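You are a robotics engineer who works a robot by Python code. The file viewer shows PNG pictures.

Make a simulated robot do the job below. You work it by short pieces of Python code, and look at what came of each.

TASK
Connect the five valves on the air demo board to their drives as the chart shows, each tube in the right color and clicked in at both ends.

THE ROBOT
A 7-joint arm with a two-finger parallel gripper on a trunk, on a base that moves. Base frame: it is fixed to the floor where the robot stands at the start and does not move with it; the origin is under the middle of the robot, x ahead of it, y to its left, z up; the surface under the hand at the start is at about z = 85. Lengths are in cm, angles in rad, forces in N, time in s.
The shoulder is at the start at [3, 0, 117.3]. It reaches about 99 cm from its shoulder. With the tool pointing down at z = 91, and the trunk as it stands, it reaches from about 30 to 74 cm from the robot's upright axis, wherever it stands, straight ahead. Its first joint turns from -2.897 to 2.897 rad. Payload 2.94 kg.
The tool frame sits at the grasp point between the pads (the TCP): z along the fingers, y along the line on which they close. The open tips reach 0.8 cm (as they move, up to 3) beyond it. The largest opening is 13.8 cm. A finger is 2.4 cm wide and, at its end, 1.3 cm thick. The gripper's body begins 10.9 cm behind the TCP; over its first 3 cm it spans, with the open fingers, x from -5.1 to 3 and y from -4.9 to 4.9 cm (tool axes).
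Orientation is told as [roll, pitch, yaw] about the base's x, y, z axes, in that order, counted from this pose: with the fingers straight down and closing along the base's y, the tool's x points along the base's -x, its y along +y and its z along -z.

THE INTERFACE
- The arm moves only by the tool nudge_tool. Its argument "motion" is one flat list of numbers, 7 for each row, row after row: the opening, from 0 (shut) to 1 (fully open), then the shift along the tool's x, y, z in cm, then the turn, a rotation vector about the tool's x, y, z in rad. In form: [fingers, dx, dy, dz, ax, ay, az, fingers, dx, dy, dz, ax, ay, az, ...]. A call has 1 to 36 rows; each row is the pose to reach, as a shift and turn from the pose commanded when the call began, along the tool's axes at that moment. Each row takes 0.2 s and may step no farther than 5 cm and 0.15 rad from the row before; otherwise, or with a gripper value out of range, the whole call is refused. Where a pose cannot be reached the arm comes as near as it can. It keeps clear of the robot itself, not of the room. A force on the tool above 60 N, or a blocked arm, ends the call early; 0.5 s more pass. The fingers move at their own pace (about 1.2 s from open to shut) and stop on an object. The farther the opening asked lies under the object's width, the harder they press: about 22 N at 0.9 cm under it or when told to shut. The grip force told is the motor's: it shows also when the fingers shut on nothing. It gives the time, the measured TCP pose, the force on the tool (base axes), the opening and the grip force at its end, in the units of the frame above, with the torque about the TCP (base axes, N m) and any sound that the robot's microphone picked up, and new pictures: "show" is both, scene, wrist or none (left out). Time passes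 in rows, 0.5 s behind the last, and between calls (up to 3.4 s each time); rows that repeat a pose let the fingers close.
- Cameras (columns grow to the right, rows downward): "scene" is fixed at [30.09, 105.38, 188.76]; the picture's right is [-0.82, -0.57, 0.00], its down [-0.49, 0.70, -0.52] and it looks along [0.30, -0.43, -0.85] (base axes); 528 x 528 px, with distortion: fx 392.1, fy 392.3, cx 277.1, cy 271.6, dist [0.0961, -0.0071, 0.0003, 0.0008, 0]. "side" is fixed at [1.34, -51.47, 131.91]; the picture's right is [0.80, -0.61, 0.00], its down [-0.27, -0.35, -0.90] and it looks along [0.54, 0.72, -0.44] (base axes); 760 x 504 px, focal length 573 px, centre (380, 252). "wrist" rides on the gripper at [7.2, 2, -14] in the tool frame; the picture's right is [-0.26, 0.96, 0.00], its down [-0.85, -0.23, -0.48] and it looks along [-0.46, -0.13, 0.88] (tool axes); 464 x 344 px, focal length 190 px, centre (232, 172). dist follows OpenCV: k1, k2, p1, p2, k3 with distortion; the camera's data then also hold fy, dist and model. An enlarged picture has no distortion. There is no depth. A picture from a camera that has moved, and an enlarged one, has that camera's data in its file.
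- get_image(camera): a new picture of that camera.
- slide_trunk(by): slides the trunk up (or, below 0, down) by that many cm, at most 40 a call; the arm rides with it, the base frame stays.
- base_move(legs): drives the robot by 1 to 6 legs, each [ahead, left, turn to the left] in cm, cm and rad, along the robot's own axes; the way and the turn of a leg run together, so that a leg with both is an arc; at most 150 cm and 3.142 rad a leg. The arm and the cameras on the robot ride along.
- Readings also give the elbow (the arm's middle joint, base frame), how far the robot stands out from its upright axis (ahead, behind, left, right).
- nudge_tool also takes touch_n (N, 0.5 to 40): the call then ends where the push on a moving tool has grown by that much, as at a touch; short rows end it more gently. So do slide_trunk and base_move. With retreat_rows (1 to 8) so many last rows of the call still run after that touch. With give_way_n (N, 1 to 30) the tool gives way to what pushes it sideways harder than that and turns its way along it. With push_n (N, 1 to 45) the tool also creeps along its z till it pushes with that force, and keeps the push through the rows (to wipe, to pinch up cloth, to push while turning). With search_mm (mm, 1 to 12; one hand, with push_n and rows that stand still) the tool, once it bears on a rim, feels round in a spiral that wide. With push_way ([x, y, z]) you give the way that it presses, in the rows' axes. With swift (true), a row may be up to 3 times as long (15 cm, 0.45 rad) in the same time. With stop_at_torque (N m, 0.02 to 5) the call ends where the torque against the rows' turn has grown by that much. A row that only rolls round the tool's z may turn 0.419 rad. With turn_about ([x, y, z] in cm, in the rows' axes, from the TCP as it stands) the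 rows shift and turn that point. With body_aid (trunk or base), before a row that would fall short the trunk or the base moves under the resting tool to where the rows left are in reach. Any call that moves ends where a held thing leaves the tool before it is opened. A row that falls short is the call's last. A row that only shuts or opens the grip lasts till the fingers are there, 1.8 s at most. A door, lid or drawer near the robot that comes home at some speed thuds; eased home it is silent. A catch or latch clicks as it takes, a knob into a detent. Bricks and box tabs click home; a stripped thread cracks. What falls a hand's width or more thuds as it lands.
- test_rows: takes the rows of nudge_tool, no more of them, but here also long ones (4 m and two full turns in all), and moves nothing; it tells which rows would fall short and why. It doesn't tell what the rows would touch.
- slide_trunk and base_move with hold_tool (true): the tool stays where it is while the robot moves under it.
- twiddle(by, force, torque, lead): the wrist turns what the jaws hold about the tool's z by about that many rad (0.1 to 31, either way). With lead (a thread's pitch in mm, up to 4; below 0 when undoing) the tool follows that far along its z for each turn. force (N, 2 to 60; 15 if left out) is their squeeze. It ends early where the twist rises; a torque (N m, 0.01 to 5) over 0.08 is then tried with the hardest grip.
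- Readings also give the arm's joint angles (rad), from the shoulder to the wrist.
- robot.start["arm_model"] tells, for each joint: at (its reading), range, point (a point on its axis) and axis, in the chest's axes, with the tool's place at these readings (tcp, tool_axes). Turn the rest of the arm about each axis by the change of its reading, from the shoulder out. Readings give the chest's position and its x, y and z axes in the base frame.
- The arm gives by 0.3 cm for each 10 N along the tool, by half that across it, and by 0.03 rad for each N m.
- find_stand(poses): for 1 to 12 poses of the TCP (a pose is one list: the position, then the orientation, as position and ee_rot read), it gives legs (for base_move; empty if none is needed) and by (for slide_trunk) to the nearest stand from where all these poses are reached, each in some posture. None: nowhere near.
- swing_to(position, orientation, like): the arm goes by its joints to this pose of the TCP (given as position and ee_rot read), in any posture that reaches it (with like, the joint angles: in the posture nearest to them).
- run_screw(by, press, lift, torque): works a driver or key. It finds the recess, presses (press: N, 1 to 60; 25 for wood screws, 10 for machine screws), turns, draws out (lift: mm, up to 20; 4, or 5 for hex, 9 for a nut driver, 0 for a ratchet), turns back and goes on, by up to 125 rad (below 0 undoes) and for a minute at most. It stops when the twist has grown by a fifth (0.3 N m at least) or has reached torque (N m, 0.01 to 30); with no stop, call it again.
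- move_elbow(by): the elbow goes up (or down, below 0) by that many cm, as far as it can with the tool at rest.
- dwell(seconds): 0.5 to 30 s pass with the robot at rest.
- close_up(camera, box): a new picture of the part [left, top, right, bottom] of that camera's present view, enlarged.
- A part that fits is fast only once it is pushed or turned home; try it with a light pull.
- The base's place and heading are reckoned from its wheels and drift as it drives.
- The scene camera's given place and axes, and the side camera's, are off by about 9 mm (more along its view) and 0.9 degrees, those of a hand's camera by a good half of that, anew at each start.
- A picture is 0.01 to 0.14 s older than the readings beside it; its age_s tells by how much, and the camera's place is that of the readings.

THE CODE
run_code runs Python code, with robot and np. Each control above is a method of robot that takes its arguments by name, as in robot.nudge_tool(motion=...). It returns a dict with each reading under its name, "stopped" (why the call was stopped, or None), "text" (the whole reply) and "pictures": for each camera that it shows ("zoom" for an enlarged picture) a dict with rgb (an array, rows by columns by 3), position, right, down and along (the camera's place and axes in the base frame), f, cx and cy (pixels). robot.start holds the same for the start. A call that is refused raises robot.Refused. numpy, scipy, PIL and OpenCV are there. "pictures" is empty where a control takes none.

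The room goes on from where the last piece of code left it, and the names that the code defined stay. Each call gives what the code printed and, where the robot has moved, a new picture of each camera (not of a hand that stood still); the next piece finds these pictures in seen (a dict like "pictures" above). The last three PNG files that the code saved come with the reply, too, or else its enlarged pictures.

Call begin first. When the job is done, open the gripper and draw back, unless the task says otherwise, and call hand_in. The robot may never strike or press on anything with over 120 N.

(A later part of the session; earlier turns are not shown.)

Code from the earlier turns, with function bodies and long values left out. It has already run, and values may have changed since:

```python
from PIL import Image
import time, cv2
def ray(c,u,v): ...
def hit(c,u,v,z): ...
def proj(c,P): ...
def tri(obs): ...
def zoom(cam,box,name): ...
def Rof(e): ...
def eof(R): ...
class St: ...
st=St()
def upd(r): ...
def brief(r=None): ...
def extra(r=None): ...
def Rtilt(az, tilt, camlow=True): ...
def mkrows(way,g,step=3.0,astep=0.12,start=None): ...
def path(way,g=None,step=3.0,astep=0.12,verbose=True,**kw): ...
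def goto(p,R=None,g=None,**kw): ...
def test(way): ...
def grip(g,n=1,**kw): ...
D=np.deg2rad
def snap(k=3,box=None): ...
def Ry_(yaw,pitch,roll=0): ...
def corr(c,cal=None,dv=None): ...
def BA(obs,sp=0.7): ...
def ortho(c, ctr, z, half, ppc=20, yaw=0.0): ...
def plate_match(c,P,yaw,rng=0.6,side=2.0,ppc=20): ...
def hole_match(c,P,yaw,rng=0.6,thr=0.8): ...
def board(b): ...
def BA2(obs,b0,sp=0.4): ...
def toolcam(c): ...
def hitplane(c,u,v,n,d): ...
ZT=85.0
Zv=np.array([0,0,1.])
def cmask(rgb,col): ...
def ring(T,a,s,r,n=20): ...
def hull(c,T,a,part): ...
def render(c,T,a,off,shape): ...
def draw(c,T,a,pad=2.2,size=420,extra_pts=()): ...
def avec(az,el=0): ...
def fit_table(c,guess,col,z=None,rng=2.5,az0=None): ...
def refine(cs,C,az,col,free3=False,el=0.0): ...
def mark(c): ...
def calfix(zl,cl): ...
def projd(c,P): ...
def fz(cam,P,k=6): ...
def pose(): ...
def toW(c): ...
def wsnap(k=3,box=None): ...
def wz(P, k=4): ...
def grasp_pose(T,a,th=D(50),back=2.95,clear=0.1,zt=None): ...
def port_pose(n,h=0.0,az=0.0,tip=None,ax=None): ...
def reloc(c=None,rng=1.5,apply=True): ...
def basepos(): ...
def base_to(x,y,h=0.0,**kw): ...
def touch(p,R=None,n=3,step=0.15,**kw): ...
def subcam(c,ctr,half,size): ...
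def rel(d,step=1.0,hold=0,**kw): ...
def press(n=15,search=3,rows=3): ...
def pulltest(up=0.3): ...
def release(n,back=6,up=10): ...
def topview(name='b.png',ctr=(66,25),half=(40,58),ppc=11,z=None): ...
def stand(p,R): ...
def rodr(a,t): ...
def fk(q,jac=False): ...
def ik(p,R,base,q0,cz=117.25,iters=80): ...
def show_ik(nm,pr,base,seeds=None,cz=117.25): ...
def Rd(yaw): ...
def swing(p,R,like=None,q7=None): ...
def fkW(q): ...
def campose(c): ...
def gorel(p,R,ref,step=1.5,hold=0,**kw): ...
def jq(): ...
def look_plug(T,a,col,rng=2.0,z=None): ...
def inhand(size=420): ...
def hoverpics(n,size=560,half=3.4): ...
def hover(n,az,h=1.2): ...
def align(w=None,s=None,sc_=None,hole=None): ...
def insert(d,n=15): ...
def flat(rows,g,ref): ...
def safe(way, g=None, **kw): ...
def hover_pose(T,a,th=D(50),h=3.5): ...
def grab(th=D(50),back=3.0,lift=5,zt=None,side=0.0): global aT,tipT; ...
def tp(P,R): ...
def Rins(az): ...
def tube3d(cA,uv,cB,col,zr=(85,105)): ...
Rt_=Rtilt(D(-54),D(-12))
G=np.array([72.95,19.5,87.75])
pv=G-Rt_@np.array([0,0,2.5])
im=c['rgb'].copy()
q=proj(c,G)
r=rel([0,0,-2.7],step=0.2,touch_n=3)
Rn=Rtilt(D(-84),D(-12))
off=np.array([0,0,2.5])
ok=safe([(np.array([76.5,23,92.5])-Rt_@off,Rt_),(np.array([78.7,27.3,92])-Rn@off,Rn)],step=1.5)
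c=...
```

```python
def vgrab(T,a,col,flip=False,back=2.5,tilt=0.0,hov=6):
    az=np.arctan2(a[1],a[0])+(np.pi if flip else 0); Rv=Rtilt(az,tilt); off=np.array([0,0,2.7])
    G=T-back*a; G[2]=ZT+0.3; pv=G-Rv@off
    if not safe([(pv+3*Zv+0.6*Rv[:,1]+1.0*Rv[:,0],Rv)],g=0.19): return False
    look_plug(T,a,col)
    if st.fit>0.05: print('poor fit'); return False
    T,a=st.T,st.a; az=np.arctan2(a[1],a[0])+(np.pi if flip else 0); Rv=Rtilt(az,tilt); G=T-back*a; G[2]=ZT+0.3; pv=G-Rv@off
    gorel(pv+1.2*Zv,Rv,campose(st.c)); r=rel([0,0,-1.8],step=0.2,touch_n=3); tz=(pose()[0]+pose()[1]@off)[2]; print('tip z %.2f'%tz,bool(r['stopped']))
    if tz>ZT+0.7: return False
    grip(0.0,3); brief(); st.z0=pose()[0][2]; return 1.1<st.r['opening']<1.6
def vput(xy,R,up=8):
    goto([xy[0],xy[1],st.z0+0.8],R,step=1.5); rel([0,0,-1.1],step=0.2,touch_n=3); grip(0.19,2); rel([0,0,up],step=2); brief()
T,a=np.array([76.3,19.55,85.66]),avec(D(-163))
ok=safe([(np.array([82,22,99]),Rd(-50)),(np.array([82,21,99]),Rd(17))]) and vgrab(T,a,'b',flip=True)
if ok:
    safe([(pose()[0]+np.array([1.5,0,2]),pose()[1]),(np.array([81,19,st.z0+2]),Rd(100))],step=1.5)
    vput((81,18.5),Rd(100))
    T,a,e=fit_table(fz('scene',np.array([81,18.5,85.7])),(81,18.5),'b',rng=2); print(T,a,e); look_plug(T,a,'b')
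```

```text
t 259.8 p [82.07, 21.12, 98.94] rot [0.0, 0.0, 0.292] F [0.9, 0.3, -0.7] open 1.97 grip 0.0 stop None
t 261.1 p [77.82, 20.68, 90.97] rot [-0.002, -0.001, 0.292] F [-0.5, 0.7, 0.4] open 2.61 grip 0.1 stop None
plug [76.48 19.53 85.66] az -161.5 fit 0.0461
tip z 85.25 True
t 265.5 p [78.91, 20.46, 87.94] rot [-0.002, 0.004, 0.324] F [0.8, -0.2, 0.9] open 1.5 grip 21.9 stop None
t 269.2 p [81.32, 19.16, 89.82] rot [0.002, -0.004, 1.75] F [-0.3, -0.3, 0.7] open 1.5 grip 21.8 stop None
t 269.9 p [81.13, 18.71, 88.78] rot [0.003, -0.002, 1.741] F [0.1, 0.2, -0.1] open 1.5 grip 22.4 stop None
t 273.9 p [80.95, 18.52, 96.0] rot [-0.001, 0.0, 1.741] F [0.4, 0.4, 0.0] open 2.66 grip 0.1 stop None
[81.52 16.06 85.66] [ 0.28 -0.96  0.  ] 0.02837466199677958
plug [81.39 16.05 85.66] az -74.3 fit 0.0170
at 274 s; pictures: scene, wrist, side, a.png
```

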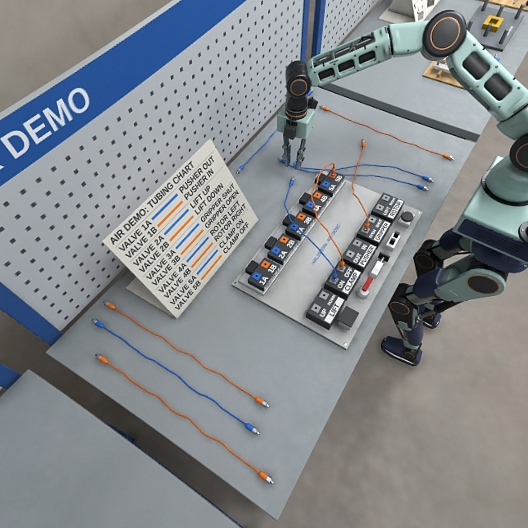

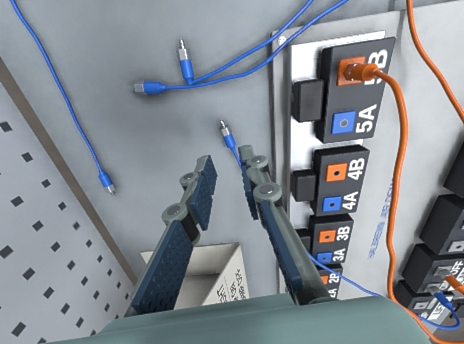

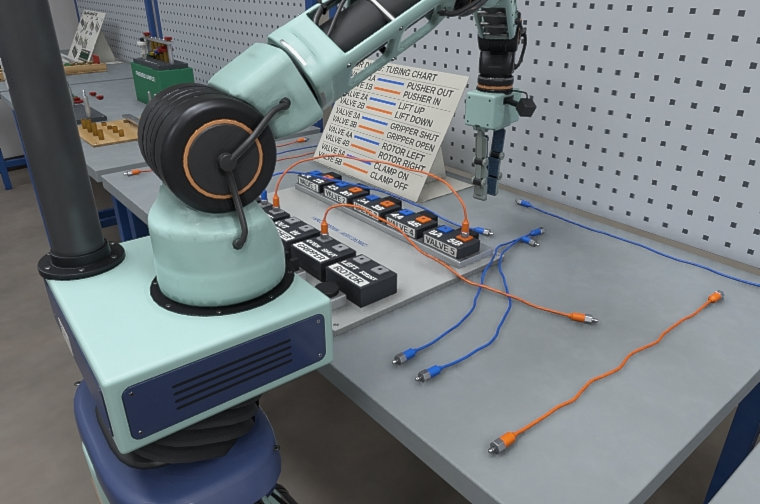

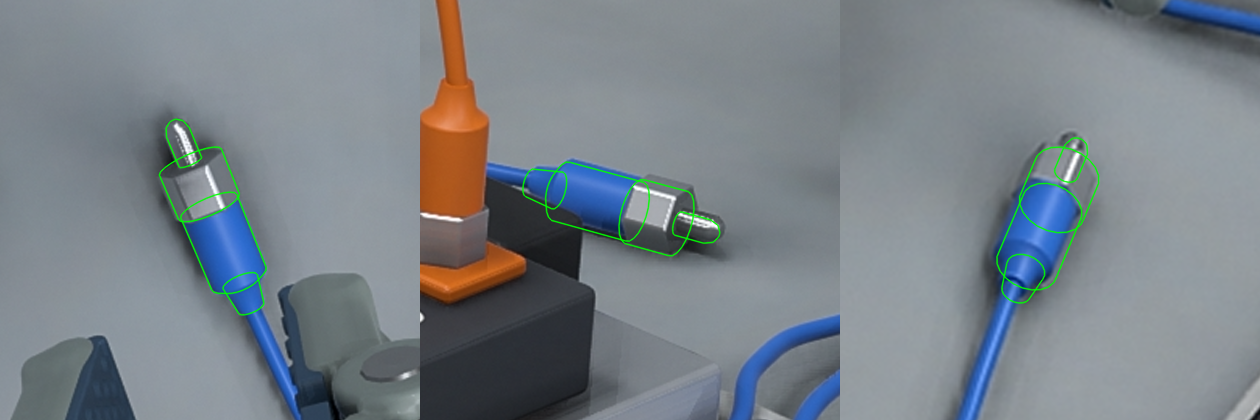

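```python
T,a=st.T,st.a; TH=D(52)
ph,Rh=hover_pose(T,a,TH)
aT=np.array([np.cos(TH),0,np.sin(TH)])
show_ik('pick',(ph,Rh),basepos())
for az in (140,150,160): show_ik('5A %d'%az,port_pose('5A',0,D(az)),basepos())
ok=safe([(np.array([80,21,100]),Rh),(ph,Rh)],g=0.18); jq()
if ok:
    look_plug(T,a,'b')
    if st.fit<0.03: ok=grab(TH)
```

```text
pick (np.float64(17.12332484859911), np.float64(0.6153939170285414), np.float64(-0.0027495985363209497)) err 0.0 margin 0.60 [-0.83  1.36 -0.47  0.79 -0.38  1.41 -1.07] elbow [ 45.47  26.   121.81]
5A 140 (np.float64(17.12332484859911), np.float64(0.6153939170285414), np.float64(-0.0027495985363209497)) err 0.0 margin 0.57 [ 0.35  1.18  0.83  1.17 -0.24  1.44 -2.12] elbow [ 53.05  -8.85 128.85]
5A 150 (np.float64(17.12332484859911), np.float64(0.6153939170285414), np.float64(-0.0027495985363209497)) err 0.0 margin 0.43 [ 0.28  1.24  0.86  1.04 -0.33  1.58 -2.22] elbow [ 54.26  -6.53 126.82]
5A 160 (np.float64(17.12332484859911), np.float64(0.6153939170285414), np.float64(-0.0027495985363209497)) err 0.0 margin 0.30 [ 0.19  1.29  0.86  0.92 -0.4   1.7  -2.35] elbow [ 55.14  -3.64 125.24]
t 277.0 p [79.44, 21.29, 91.02] rot [0.004, 0.908, 1.844] F [0.1, -1.1, -0.6] open 2.44 grip 0.0 stop None
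   q [-0.524, 1.342, 0.349, 0.801, -1.14, 1.614, -0.843] elbow [51.02, 19.64, 122.7]
plug [81.48 16.04 85.66] az -74.4 fit 0.0147
second look [81.46 16.04 85.66] fit 0.0194 to go [ 0.   -0.08 -1.31]
touch corner z 85.25
opening 1.28 F [0.02, 0.01, -0.16]
t 283.6 p [80.61, 20.32, 92.8] rot [0.003, 0.903, 1.847] F [-0.5, 0.3, 0.5] open 1.28 grip 22.1 stop None
at 284 s; pictures: scene, wrist, side, a.png
```

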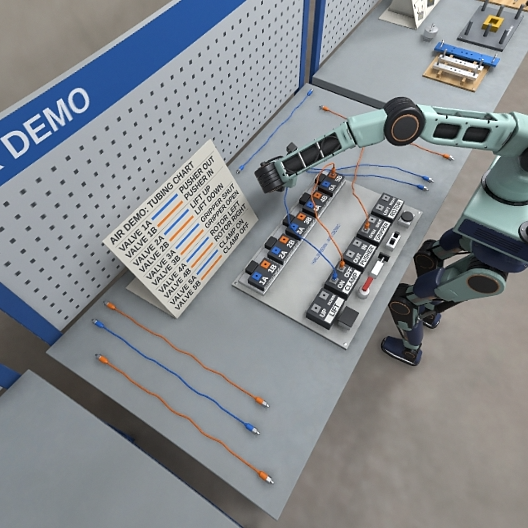

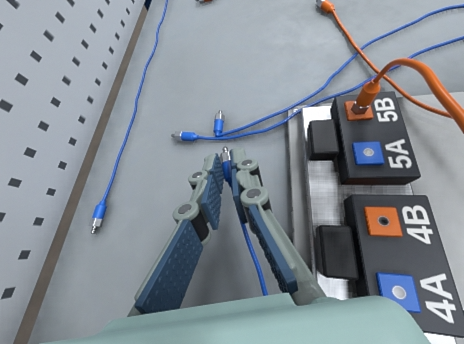

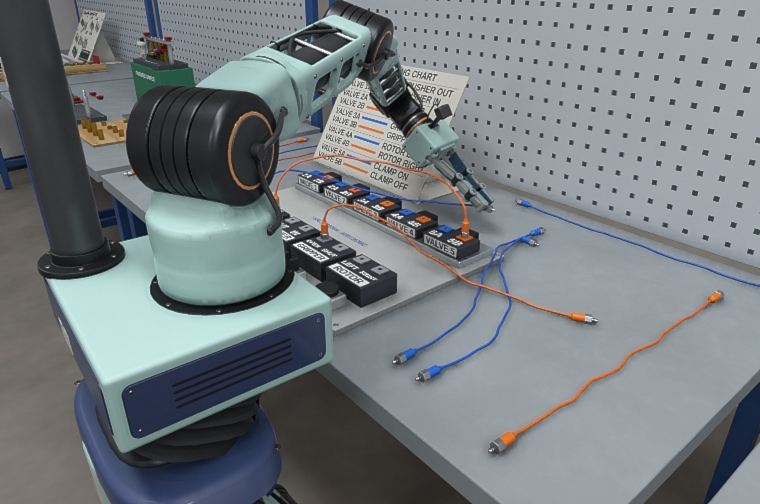

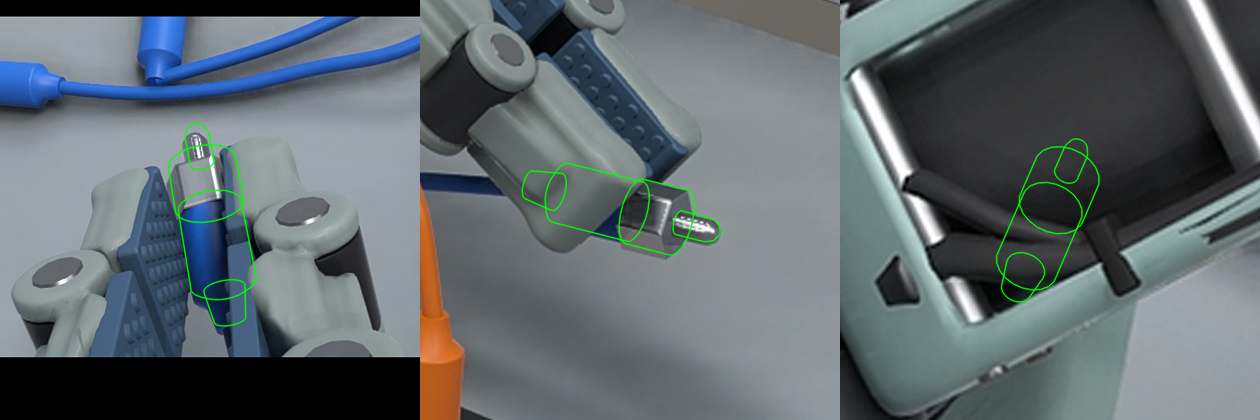

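```python
R=pose()[1]
way=[tp([79,18,96],Rd(110)),tp([75,17,95],Rins(150)),port_pose('5A',3.0,D(150))]
ok=safe(way,step=2)
if ok: hover('5A',D(150))
```

```text
t 289.7 p [70.54, 15.65, 97.45] rot [0.004, -0.662, 2.612] F [-0.3, -0.4, -0.3] open 1.28 grip 21.2 stop None
t 291.2 p [70.4, 15.68, 95.78] rot [0.004, -0.662, 2.612] F [0.6, 0.1, 0.0] open 1.28 grip 22.0 stop None
   q [0.332, 1.29, 1.025, 1.038, -0.461, 1.627, -2.138] elbow [54.34, -7.72, 125.7]
marks tip [array([271., 247.]), array([835., 317.]), array([1393.,  313.])] cone [array([327., 558.]), array([852.,  -2.]), array([1433.,   56.])] hole [255. 145.] tip off [-0.    0.04  1.26]
at 291 s; pictures: scene, wrist, side, a.png
```

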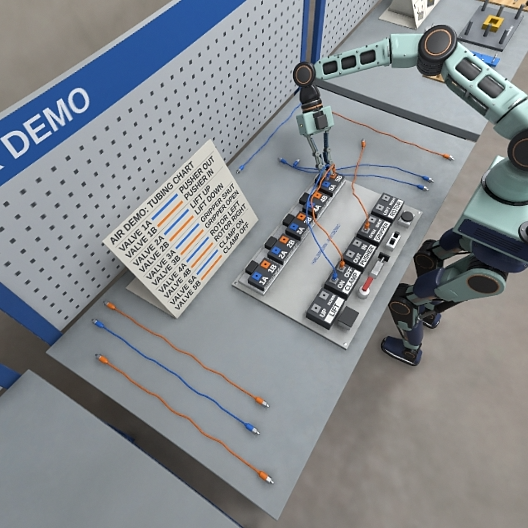

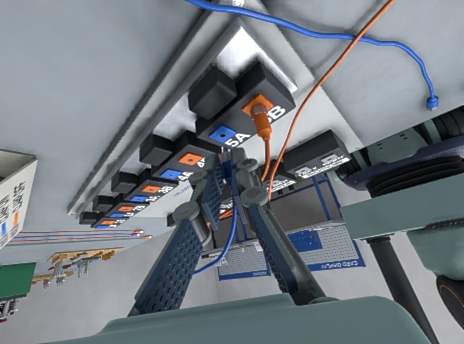

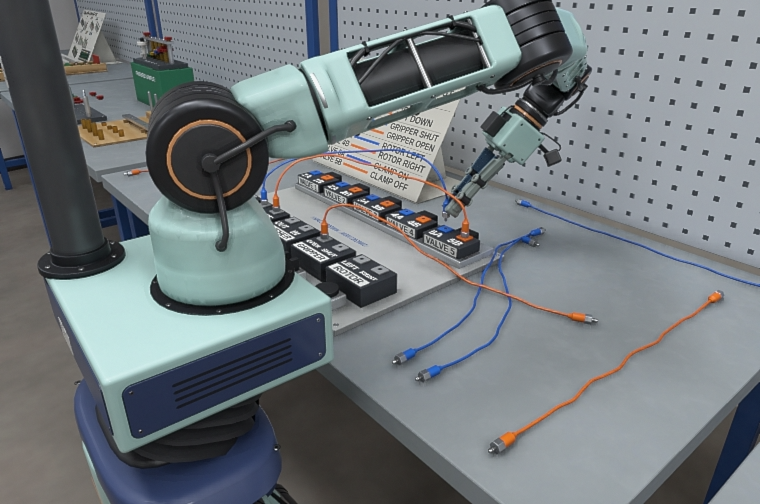

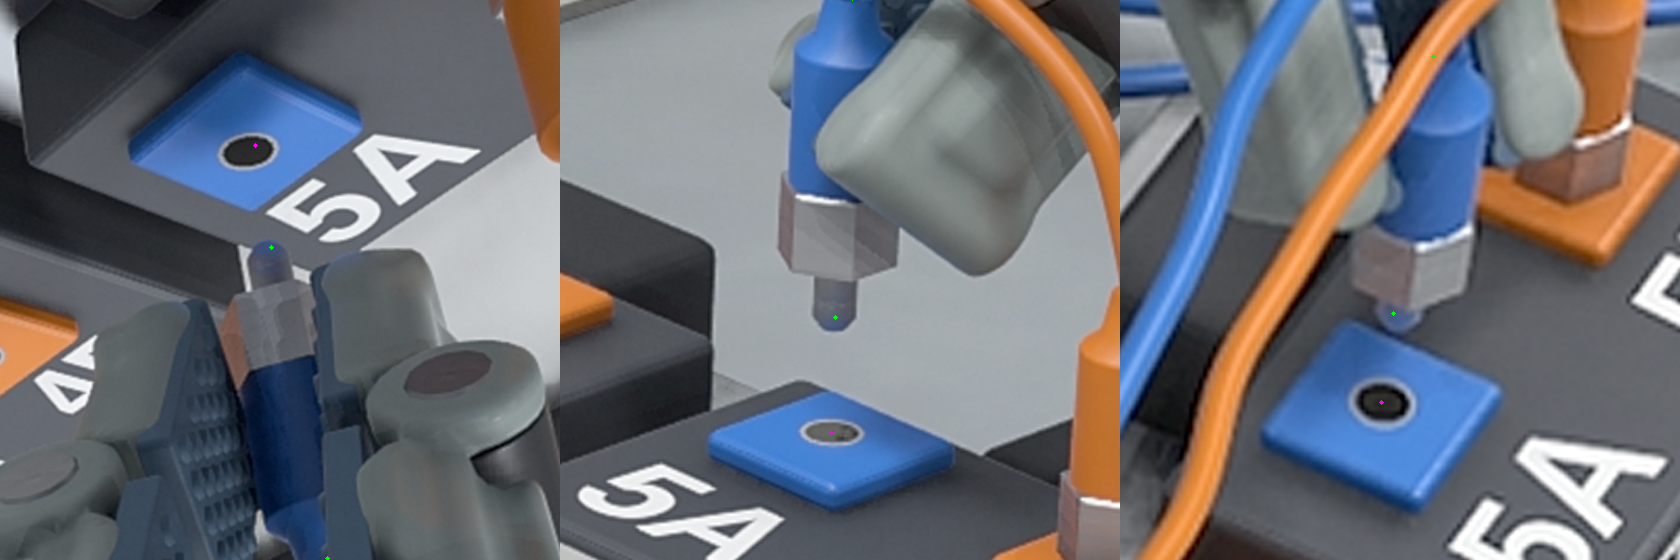

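```python
d=align((268,261),(835,311),(1399,312),(248,152))
if insert(d):
    release('5A',back=5,up=8); jq(); topview(ctr=(66,15),half=(38,45),ppc=14)
```

```text
cam shift [-0.03 -0.11 -0.06] tip centre - port [-0.04  0.03  1.58] vs prior [-0.01  0.09  0.14]
t 296.6 p [70.63, 15.69, 93.33] rot [-0.006, -0.725, 2.618] F [-1.8, -2.2, 2.3] open 1.28 grip 22.0 stop stopped in row 3: it sank and bears again, or is held from two sides; the commanded pose is now the measured one
   > mean force: [0.85, -0.34, 7.1]
   > joints allow a turn about the tool's z of: [5.76, -0.873]
   > the tool went since the first touch: [0.18, -0.09, -0.76]
   > heard: snap
   > stops so far: 1
   > stopped in row 3: it sank and bears again, or is held from two sides; the commanded pose is now the measured one
moved [ 0.21 -0.04 -1.39]
pull: start [-2.06, -1.47, 2.45] Fz [0.1, -4.4] rise 0.01
   > mean force: [-3.05, -0.35, -4.4]
   > joints allow a turn about the tool's z of: [5.76, -0.873]
   > stops so far: 1
t 302.4 p [73.57, 13.76, 105.67] rot [-0.004, -0.719, 2.618] F [-0.2, -1.0, 0.0] open 2.37 grip 0.0 stop None
   q [0.22, 1.269, 1.023, 0.653, -0.386, 1.963, -2.192] elbow [55.14, -3.81, 126.08]
at 302 s; pictures: scene, wrist, side, b.png
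```

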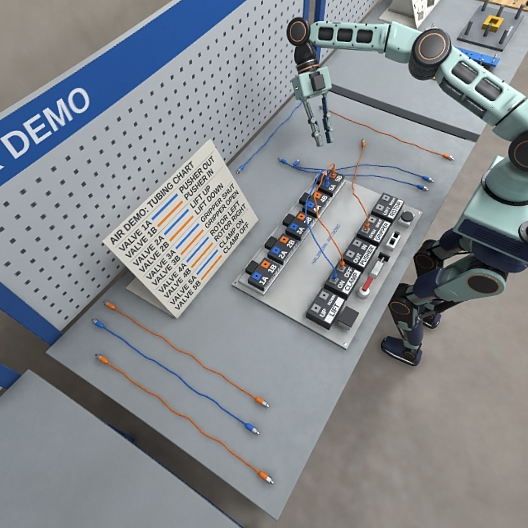

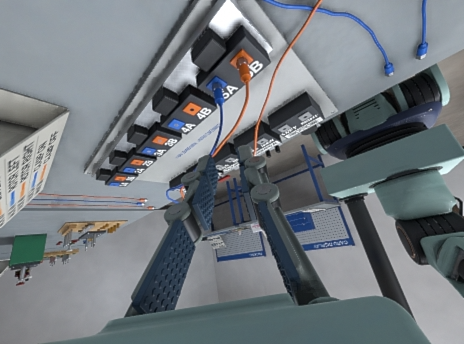

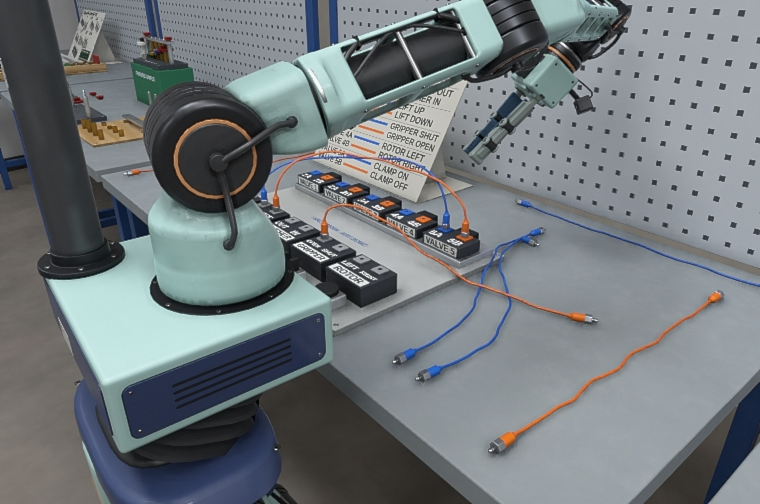

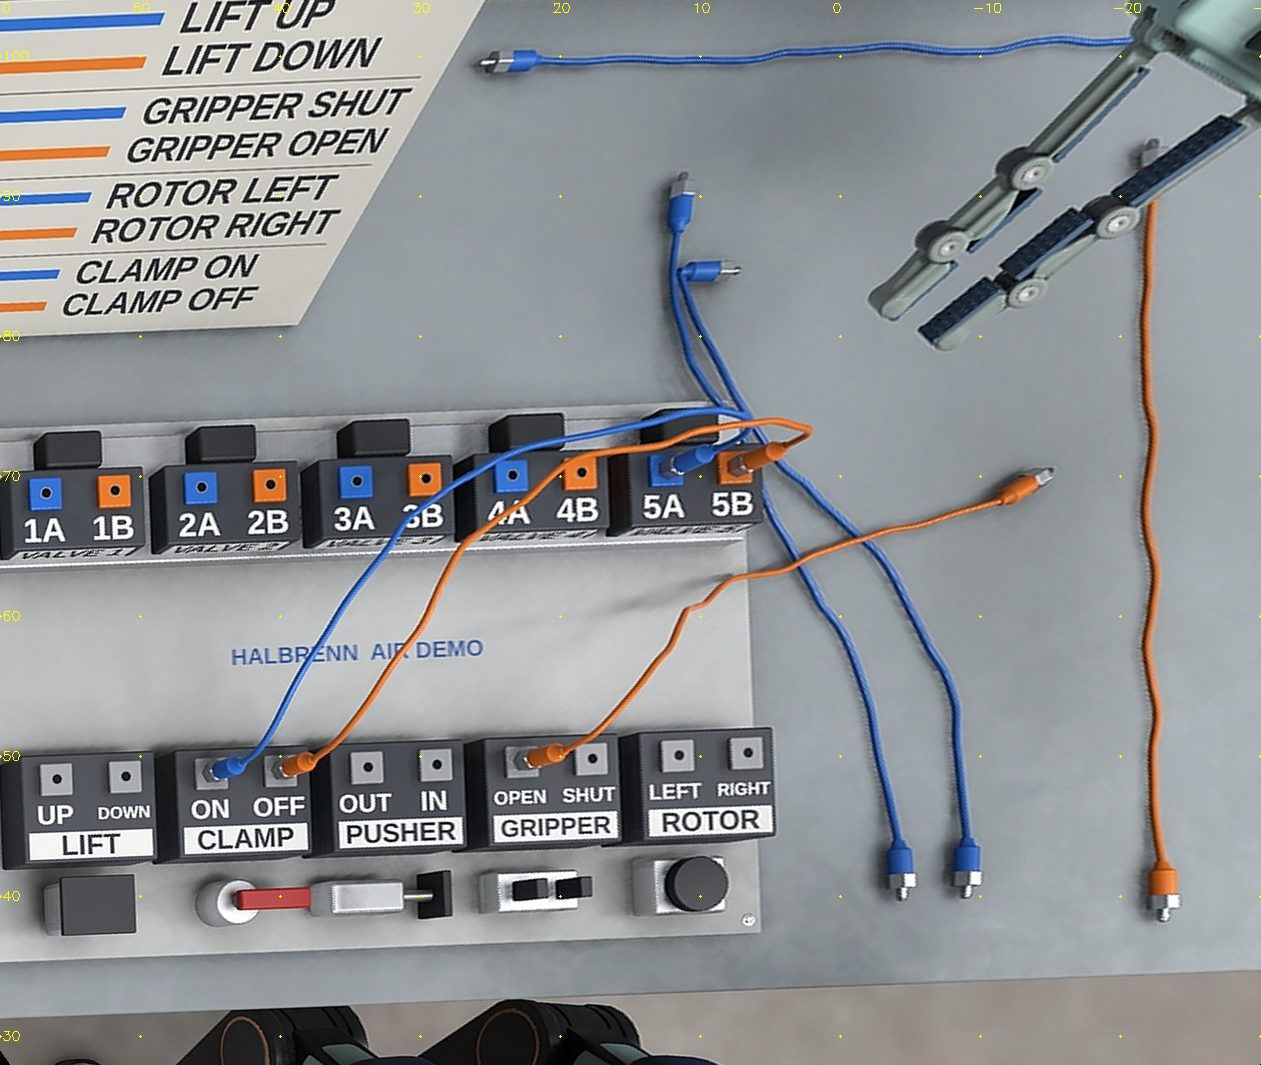

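```python
T,a,e=fit_table(fz('side',np.array([69.3,-13,85.7])),(69.3,-13),'o'); print(T,a,e)
TH=D(52); ph,Rh=hover_pose(T,a,TH)
show_ik('pick',(ph,Rh),basepos()); show_ik('3B',port_pose('3B',0,D(135)),basepos())
ok=safe([(np.array([75,2,110]),Rd(125)),(ph+np.array([0,0,11]),Rh),(ph,Rh)],g=0.18); jq()
if ok:
    look_plug(T,a,'o')
    if st.fit<0.03: ok=grab(TH)
```

```text
[ 70.49 -14.86  85.66] [ 0.53 -0.85  0.  ] 0.006170329715997597
pick (np.float64(17.12332484859911), np.float64(0.6153939170285414), np.float64(-0.0027495985363209497)) err 0.0 margin 0.34 [-1.1   1.18 -1.03  2.23 -0.75 -0.01 -0.83] elbow [ 38.36  29.47 129.2 ]
3B (np.float64(17.12332484859911), np.float64(0.6153939170285414), np.float64(-0.0027495985363209497)) err 0.0 margin 0.72 [ 0.01  1.14  0.65  1.1   0.02  1.29 -1.98] elbow [ 54.05   2.19 129.69]
t 307.7 p [67.17, -10.39, 91.27] rot [-0.002, 0.908, 2.127] F [0.2, -0.1, 0.7] open 2.43 grip 0.1 stop None
   q [0.225, 0.81, 0.463, 2.224, -1.887, 1.155, -0.316] elbow [47.73, -3.85, 140.07]
plug [ 70.31 -14.96  85.66] az -58.4 fit 0.0038
second look [ 70.37 -15.04  85.66] fit 0.0049 to go [ 0.05 -0.02 -1.36]
touch corner z 85.23
opening 1.3 F [0.16, 0.33, 0.13]
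t 313.7 p [68.13, -10.99, 92.63] rot [0.001, 0.907, 2.128] F [-0.2, -0.1, -0.4] open 1.3 grip 21.7 stop None
at 314 s; pictures: scene, wrist, side, a.png
```

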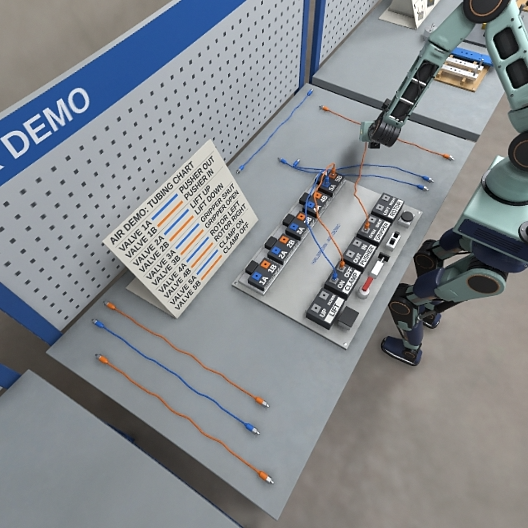

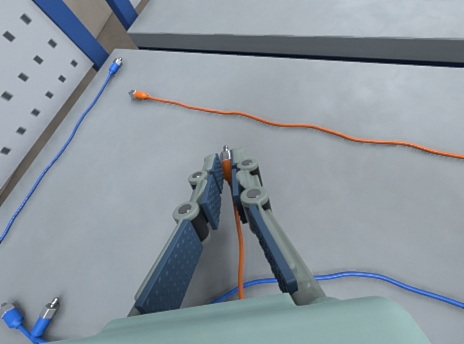

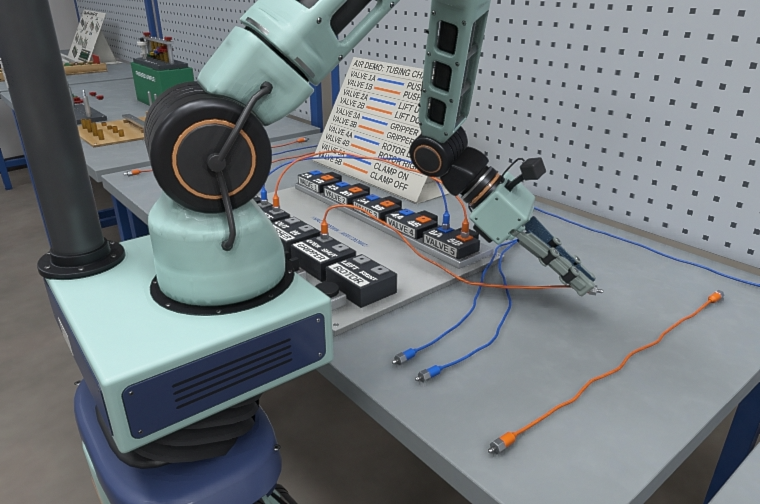

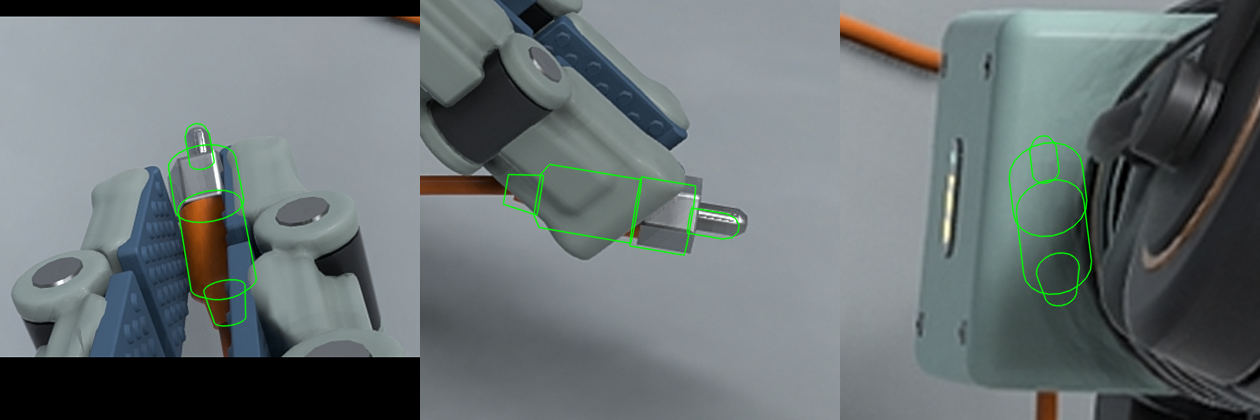

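```python
R=pose()[1]
way=[tp([70,-11,98],R),tp([70,0,108],Rd(122)),tp([70,15,112],Rtilt(D(128),D(15))),tp([72,30,110],Rtilt(D(135),D(25))),tp([73,33,101],Rins(135))]
ok=safe(way,step=2.5); jq()
Image.fromarray(fz('scene',np.array([60,28,100.]),3)['rgb']).save('b.png')
```

```text
t 322.9 p [74.51, 31.71, 105.08] rot [0.0, -0.664, 2.352] F [-0.7, -0.2, 1.0] open 1.3 grip 22.1 stop None
   q [-0.005, 1.253, 0.997, 0.661, -0.281, 1.66, -1.798] elbow [54.79, 4.02, 126.97]
at 323 s; pictures: scene, wrist, side, b.png
```

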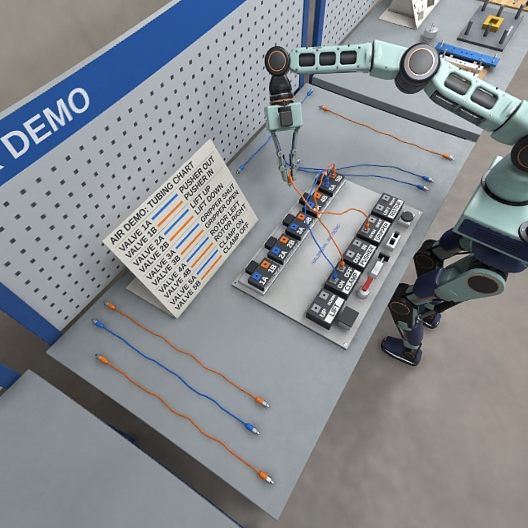

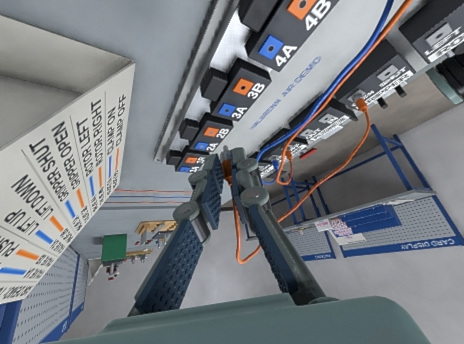

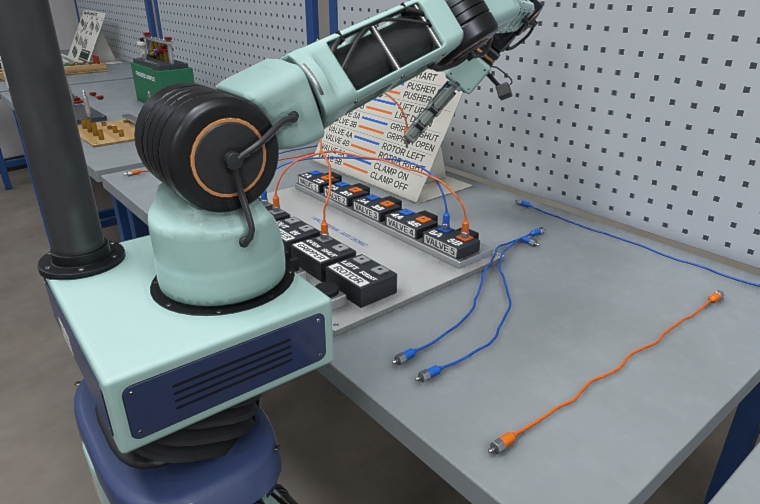

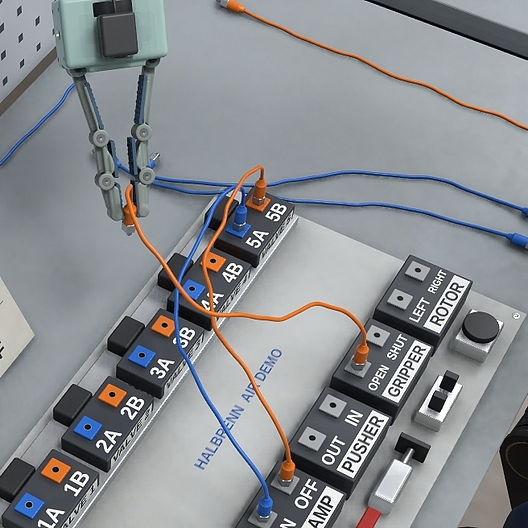

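```python
ok=safe([port_pose('3B',3.5,D(135))],step=2)
if ok: hover('3B',D(135))
```

```text
t 324.8 p [69.58, 31.9, 98.09] rot [0.002, -0.664, 2.352] F [1.1, 0.2, -0.5] open 1.3 grip 22.3 stop None
t 325.7 p [69.47, 31.85, 95.89] rot [0.003, -0.664, 2.36] F [0.5, 1.1, 0.0] open 1.3 grip 21.8 stop None
   q [0.141, 1.26, 1.002, 1.094, -0.321, 1.335, -1.789] elbow [55.26, -1.02, 126.37]
marks tip [array([273., 254.]), array([831., 313.]), array([1397.,  311.])] cone [array([328., 564.]), array([834., -11.]), array([1416.,   83.])] hole [255. 145.] tip off [-0.05  0.1   1.31]
at 326 s; pictures: scene, wrist, side, a.png
```

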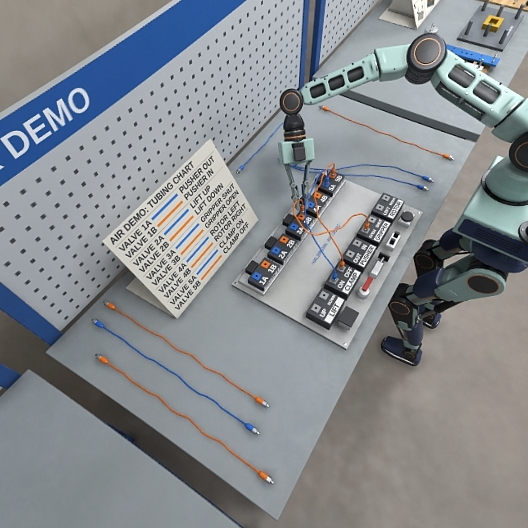

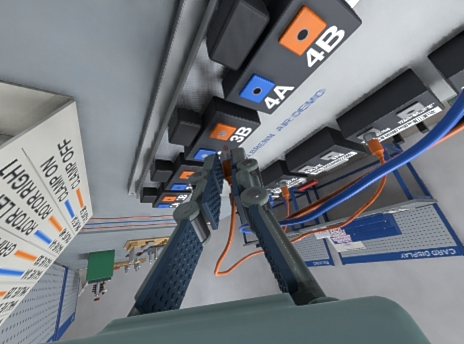

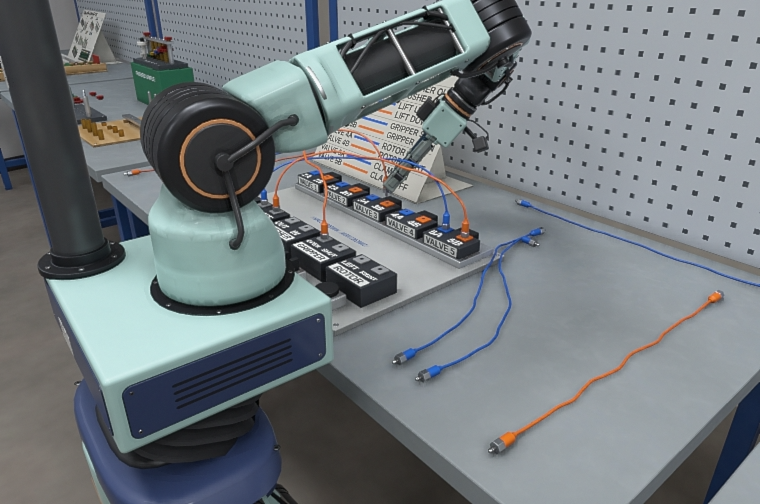

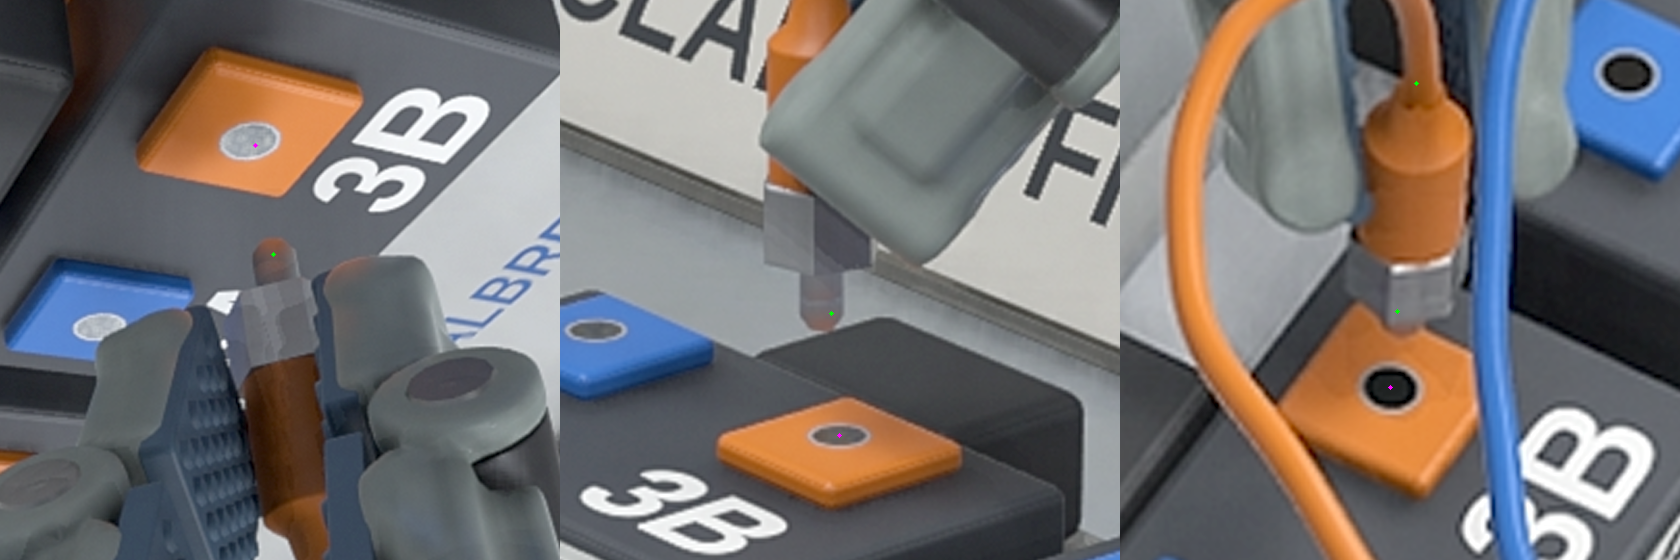

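```python
d=align((274,258),(822,311),(1403,317),(249,141))
if insert(d):
    release('3B',back=5,up=4); jq()
    safe([(np.array([74,22,112]),Rtilt(D(120),D(10))),(np.array([72,0,116]),Rd(60))])
    topview(ctr=(66,15),half=(38,45),ppc=14)
```

```text
cam shift [-0.07 -0.01  0.05] tip centre - port [-0.17  0.15  1.6 ] vs prior [-0.05  0.06 -0.  ]
t 331.2 p [69.83, 31.59, 93.36] rot [0.012, -0.718, 2.361] F [-1.8, -0.9, 2.9] open 1.3 grip 21.7 stop stopped in row 3: it sank and bears again, or is held from two sides; the commanded pose is now the measured one
   > mean force: [0.05, -0.58, 6.77]
   > joints allow a turn about the tool's z of: [5.411, -1.396]
   > the tool went since the first touch: [0.12, -0.06, -0.75]
   > heard: snap
   > stops so far: 1
   > stopped in row 3: it sank and bears again, or is held from two sides; the commanded pose is now the measured one
moved [ 0.21 -0.04 -1.43]
pull: start [-2.09, -0.56, 1.99] Fz [-0.4, -3.2] rise 0.01
   > mean force: [-2.64, -0.89, -3.2]
   > joints allow a turn about the tool's z of: [5.411, -1.396]
   > stops so far: 1
t 336.6 p [72.28, 29.19, 101.72] rot [0.011, -0.714, 2.361] F [-0.2, 0.7, 0.0] open 2.35 grip 0.0 stop None
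   q [0.129, 1.248, 1.016, 0.894, -0.265, 1.55, -1.831] elbow [54.94, -0.78, 127.05]
t 340.4 p [72.14, 0.13, 115.73] rot [0.002, 0.001, 1.049] F [0.8, 0.0, 0.7] open 2.35 grip 0.0 stop None
at 340 s; pictures: scene, wrist, side, b.png
```

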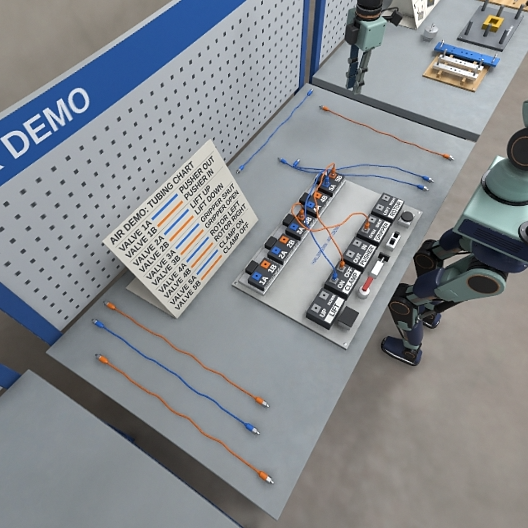

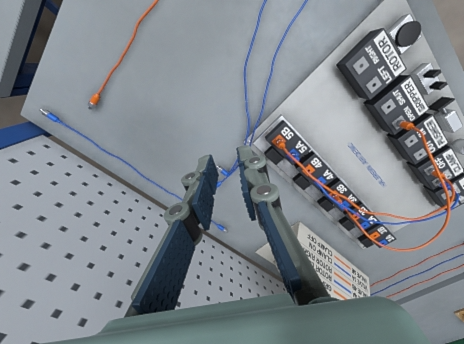

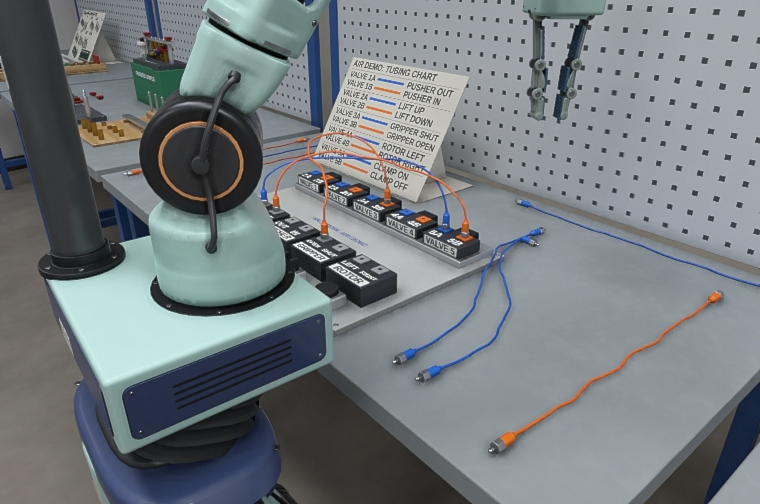

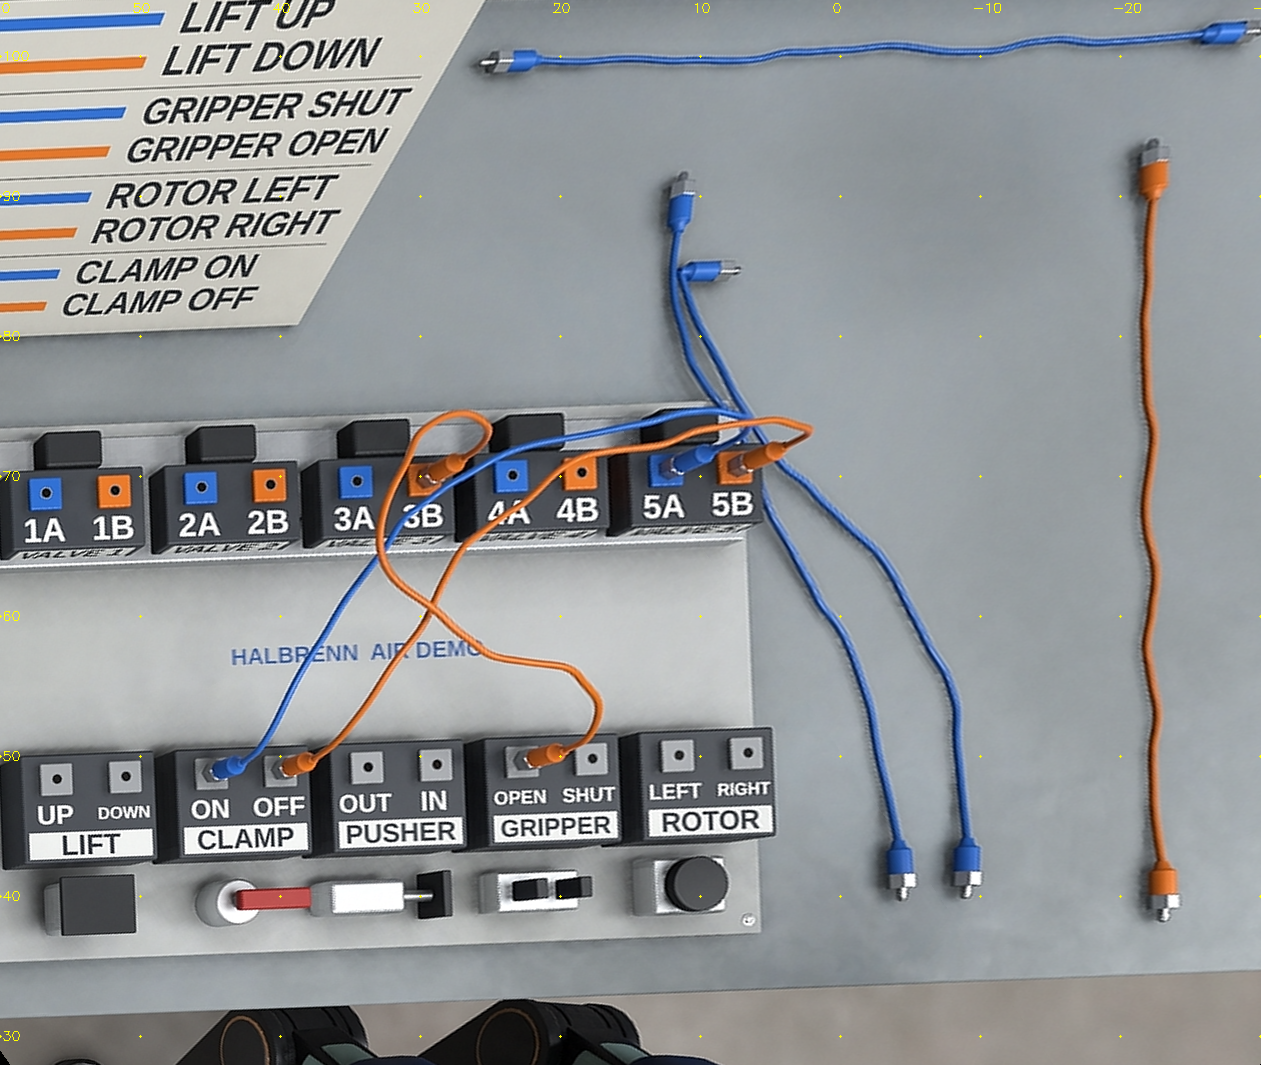

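```python
safe([(np.array([58,8,114]),Rtilt(D(180),D(15),False))])
base_to(8,-15,0,hold_tool=True)
c=reloc()
T,a,e=fit_table(c,(42.5,-4.4),'b',rng=1.5); print(T,a,e)
TH=D(52); ph,Rh=hover_pose(T,a,TH)
show_ik('pick',(ph,Rh),basepos()); show_ik('SHUT',port_pose('SHUT',0,0),basepos())
ok=safe([(np.array([52,-5,108]),Rtilt(D(180),D(30),False)),(ph+8*Zv,Rh),(ph,Rh)],g=0.18); jq()
if ok:
    look_plug(T,a,'b')
    if st.fit<0.03: ok=grab(TH)
```

```text
t 342.6 p [58.26, 8.22, 114.16] rot [-0.006, 0.26, 0.0] F [0.3, -0.2, -0.8] open 2.35 grip 0.0 stop None
base [  8.14 -14.77   0.  ] None
   > stops so far: 1
reloc 6 shift [-0.18 -0.3 ] yaw 0.0033 res 0.058
[39.7  -4.28 85.66] [-1.   -0.05  0.  ] 0.04033065280364866
pick (np.float64(8.08556795253508), np.float64(-15.22007119099036), np.float64(0.00557926908448236)) err 0.0 margin 0.45 [-0.13  1.02  0.14  1.45  0.05  1.56  0.19] elbow [ 43.25 -10.32 133.05]
SHUT (np.float64(8.08556795253508), np.float64(-15.22007119099036), np.float64(0.00557926908448236)) err 0.0 margin 0.48 [-1.52  0.64 -0.52  2.09 -1.04  0.34  2.12] elbow [ 13.77   8.7  144.26]
t 350.8 p [45.41, -2.78, 91.2] rot [0.004, 0.909, 0.05] F [0.3, 0.3, 0.3] open 2.44 grip 0.1 stop None
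   q [0.061, 1.079, 0.443, 1.449, -0.148, 1.574, 0.372] elbow [44.69, -15.03, 131.49]
plug [39.63 -4.45 85.66] az -176.0 fit 0.0092
second look [39.68 -4.34 85.66] fit 0.0134 to go [ 0.13  0.08 -1.07]
touch corner z 85.21
opening 1.29 F [-0.03, 0.08, 0.32]
t 357.0 p [44.47, -3.61, 92.79] rot [-0.005, 0.904, 0.06] F [0.2, 0.3, -0.6] open 1.29 grip 21.7 stop None
at 357 s; pictures: scene, wrist, side, a.png
```

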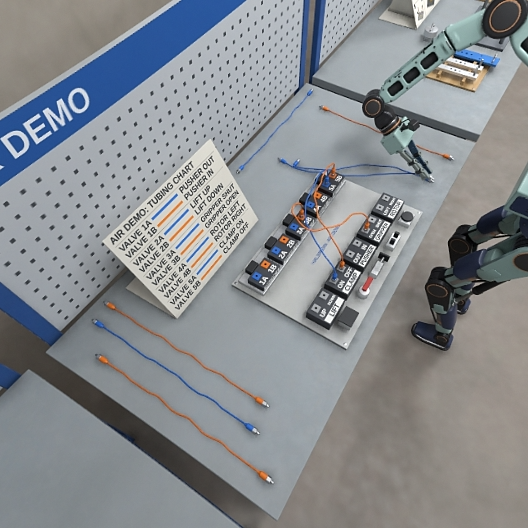

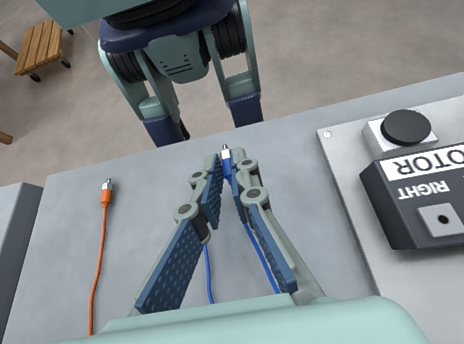

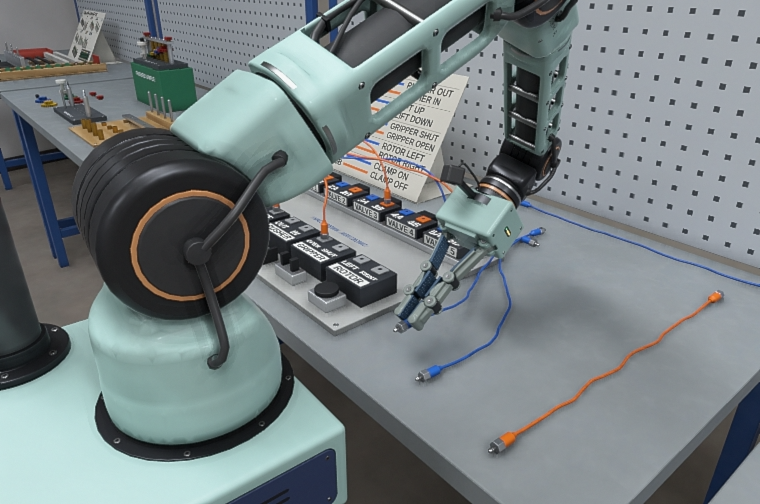

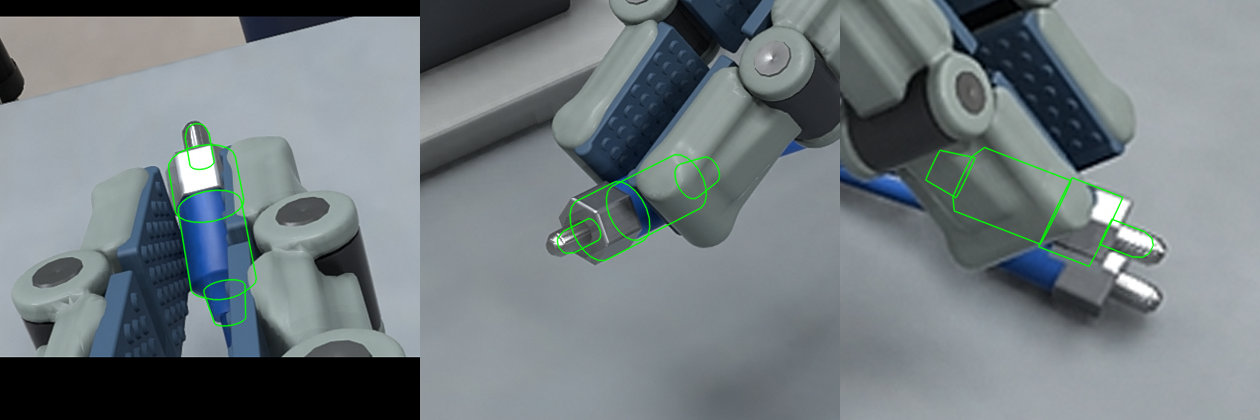

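```python
R=pose()[1]
way=[tp([44,-2,98],R),tp([47,8,99],Rtilt(0,D(5))),tp([48,17,97],Rins(0)),port_pose('SHUT',4,0)]
ok=safe(way,step=2.5); jq()
if ok: hover('SHUT',0)
```

```text
t 363.1 p [47.22, 22.17, 98.62] rot [0.003, -0.656, -0.002] F [-0.2, -0.9, -0.6] open 1.29 grip 21.6 stop None
   q [-0.874, 0.49, 0.253, 2.087, -1.326, 0.707, 2.194] elbow [23.34, 1.17, 147.4]
t 363.8 p [47.16, 22.14, 95.72] rot [0.0, -0.669, -0.005] F [0.6, -0.9, -0.2] open 1.29 grip 22.3 stop None
   q [-0.908, 0.562, 0.222, 2.091, -1.422, 0.705, 2.32] elbow [24.32, 3.27, 145.84]
marks tip [array([271., 229.]), array([831., 331.]), array([1398.,  322.])] cone [array([326., 541.]), array([820.,  19.]), array([1477.,   91.])] hole [255. 143.] tip off [-0.13  0.02  1.11]
at 364 s; pictures: scene, wrist, side, a.png
```

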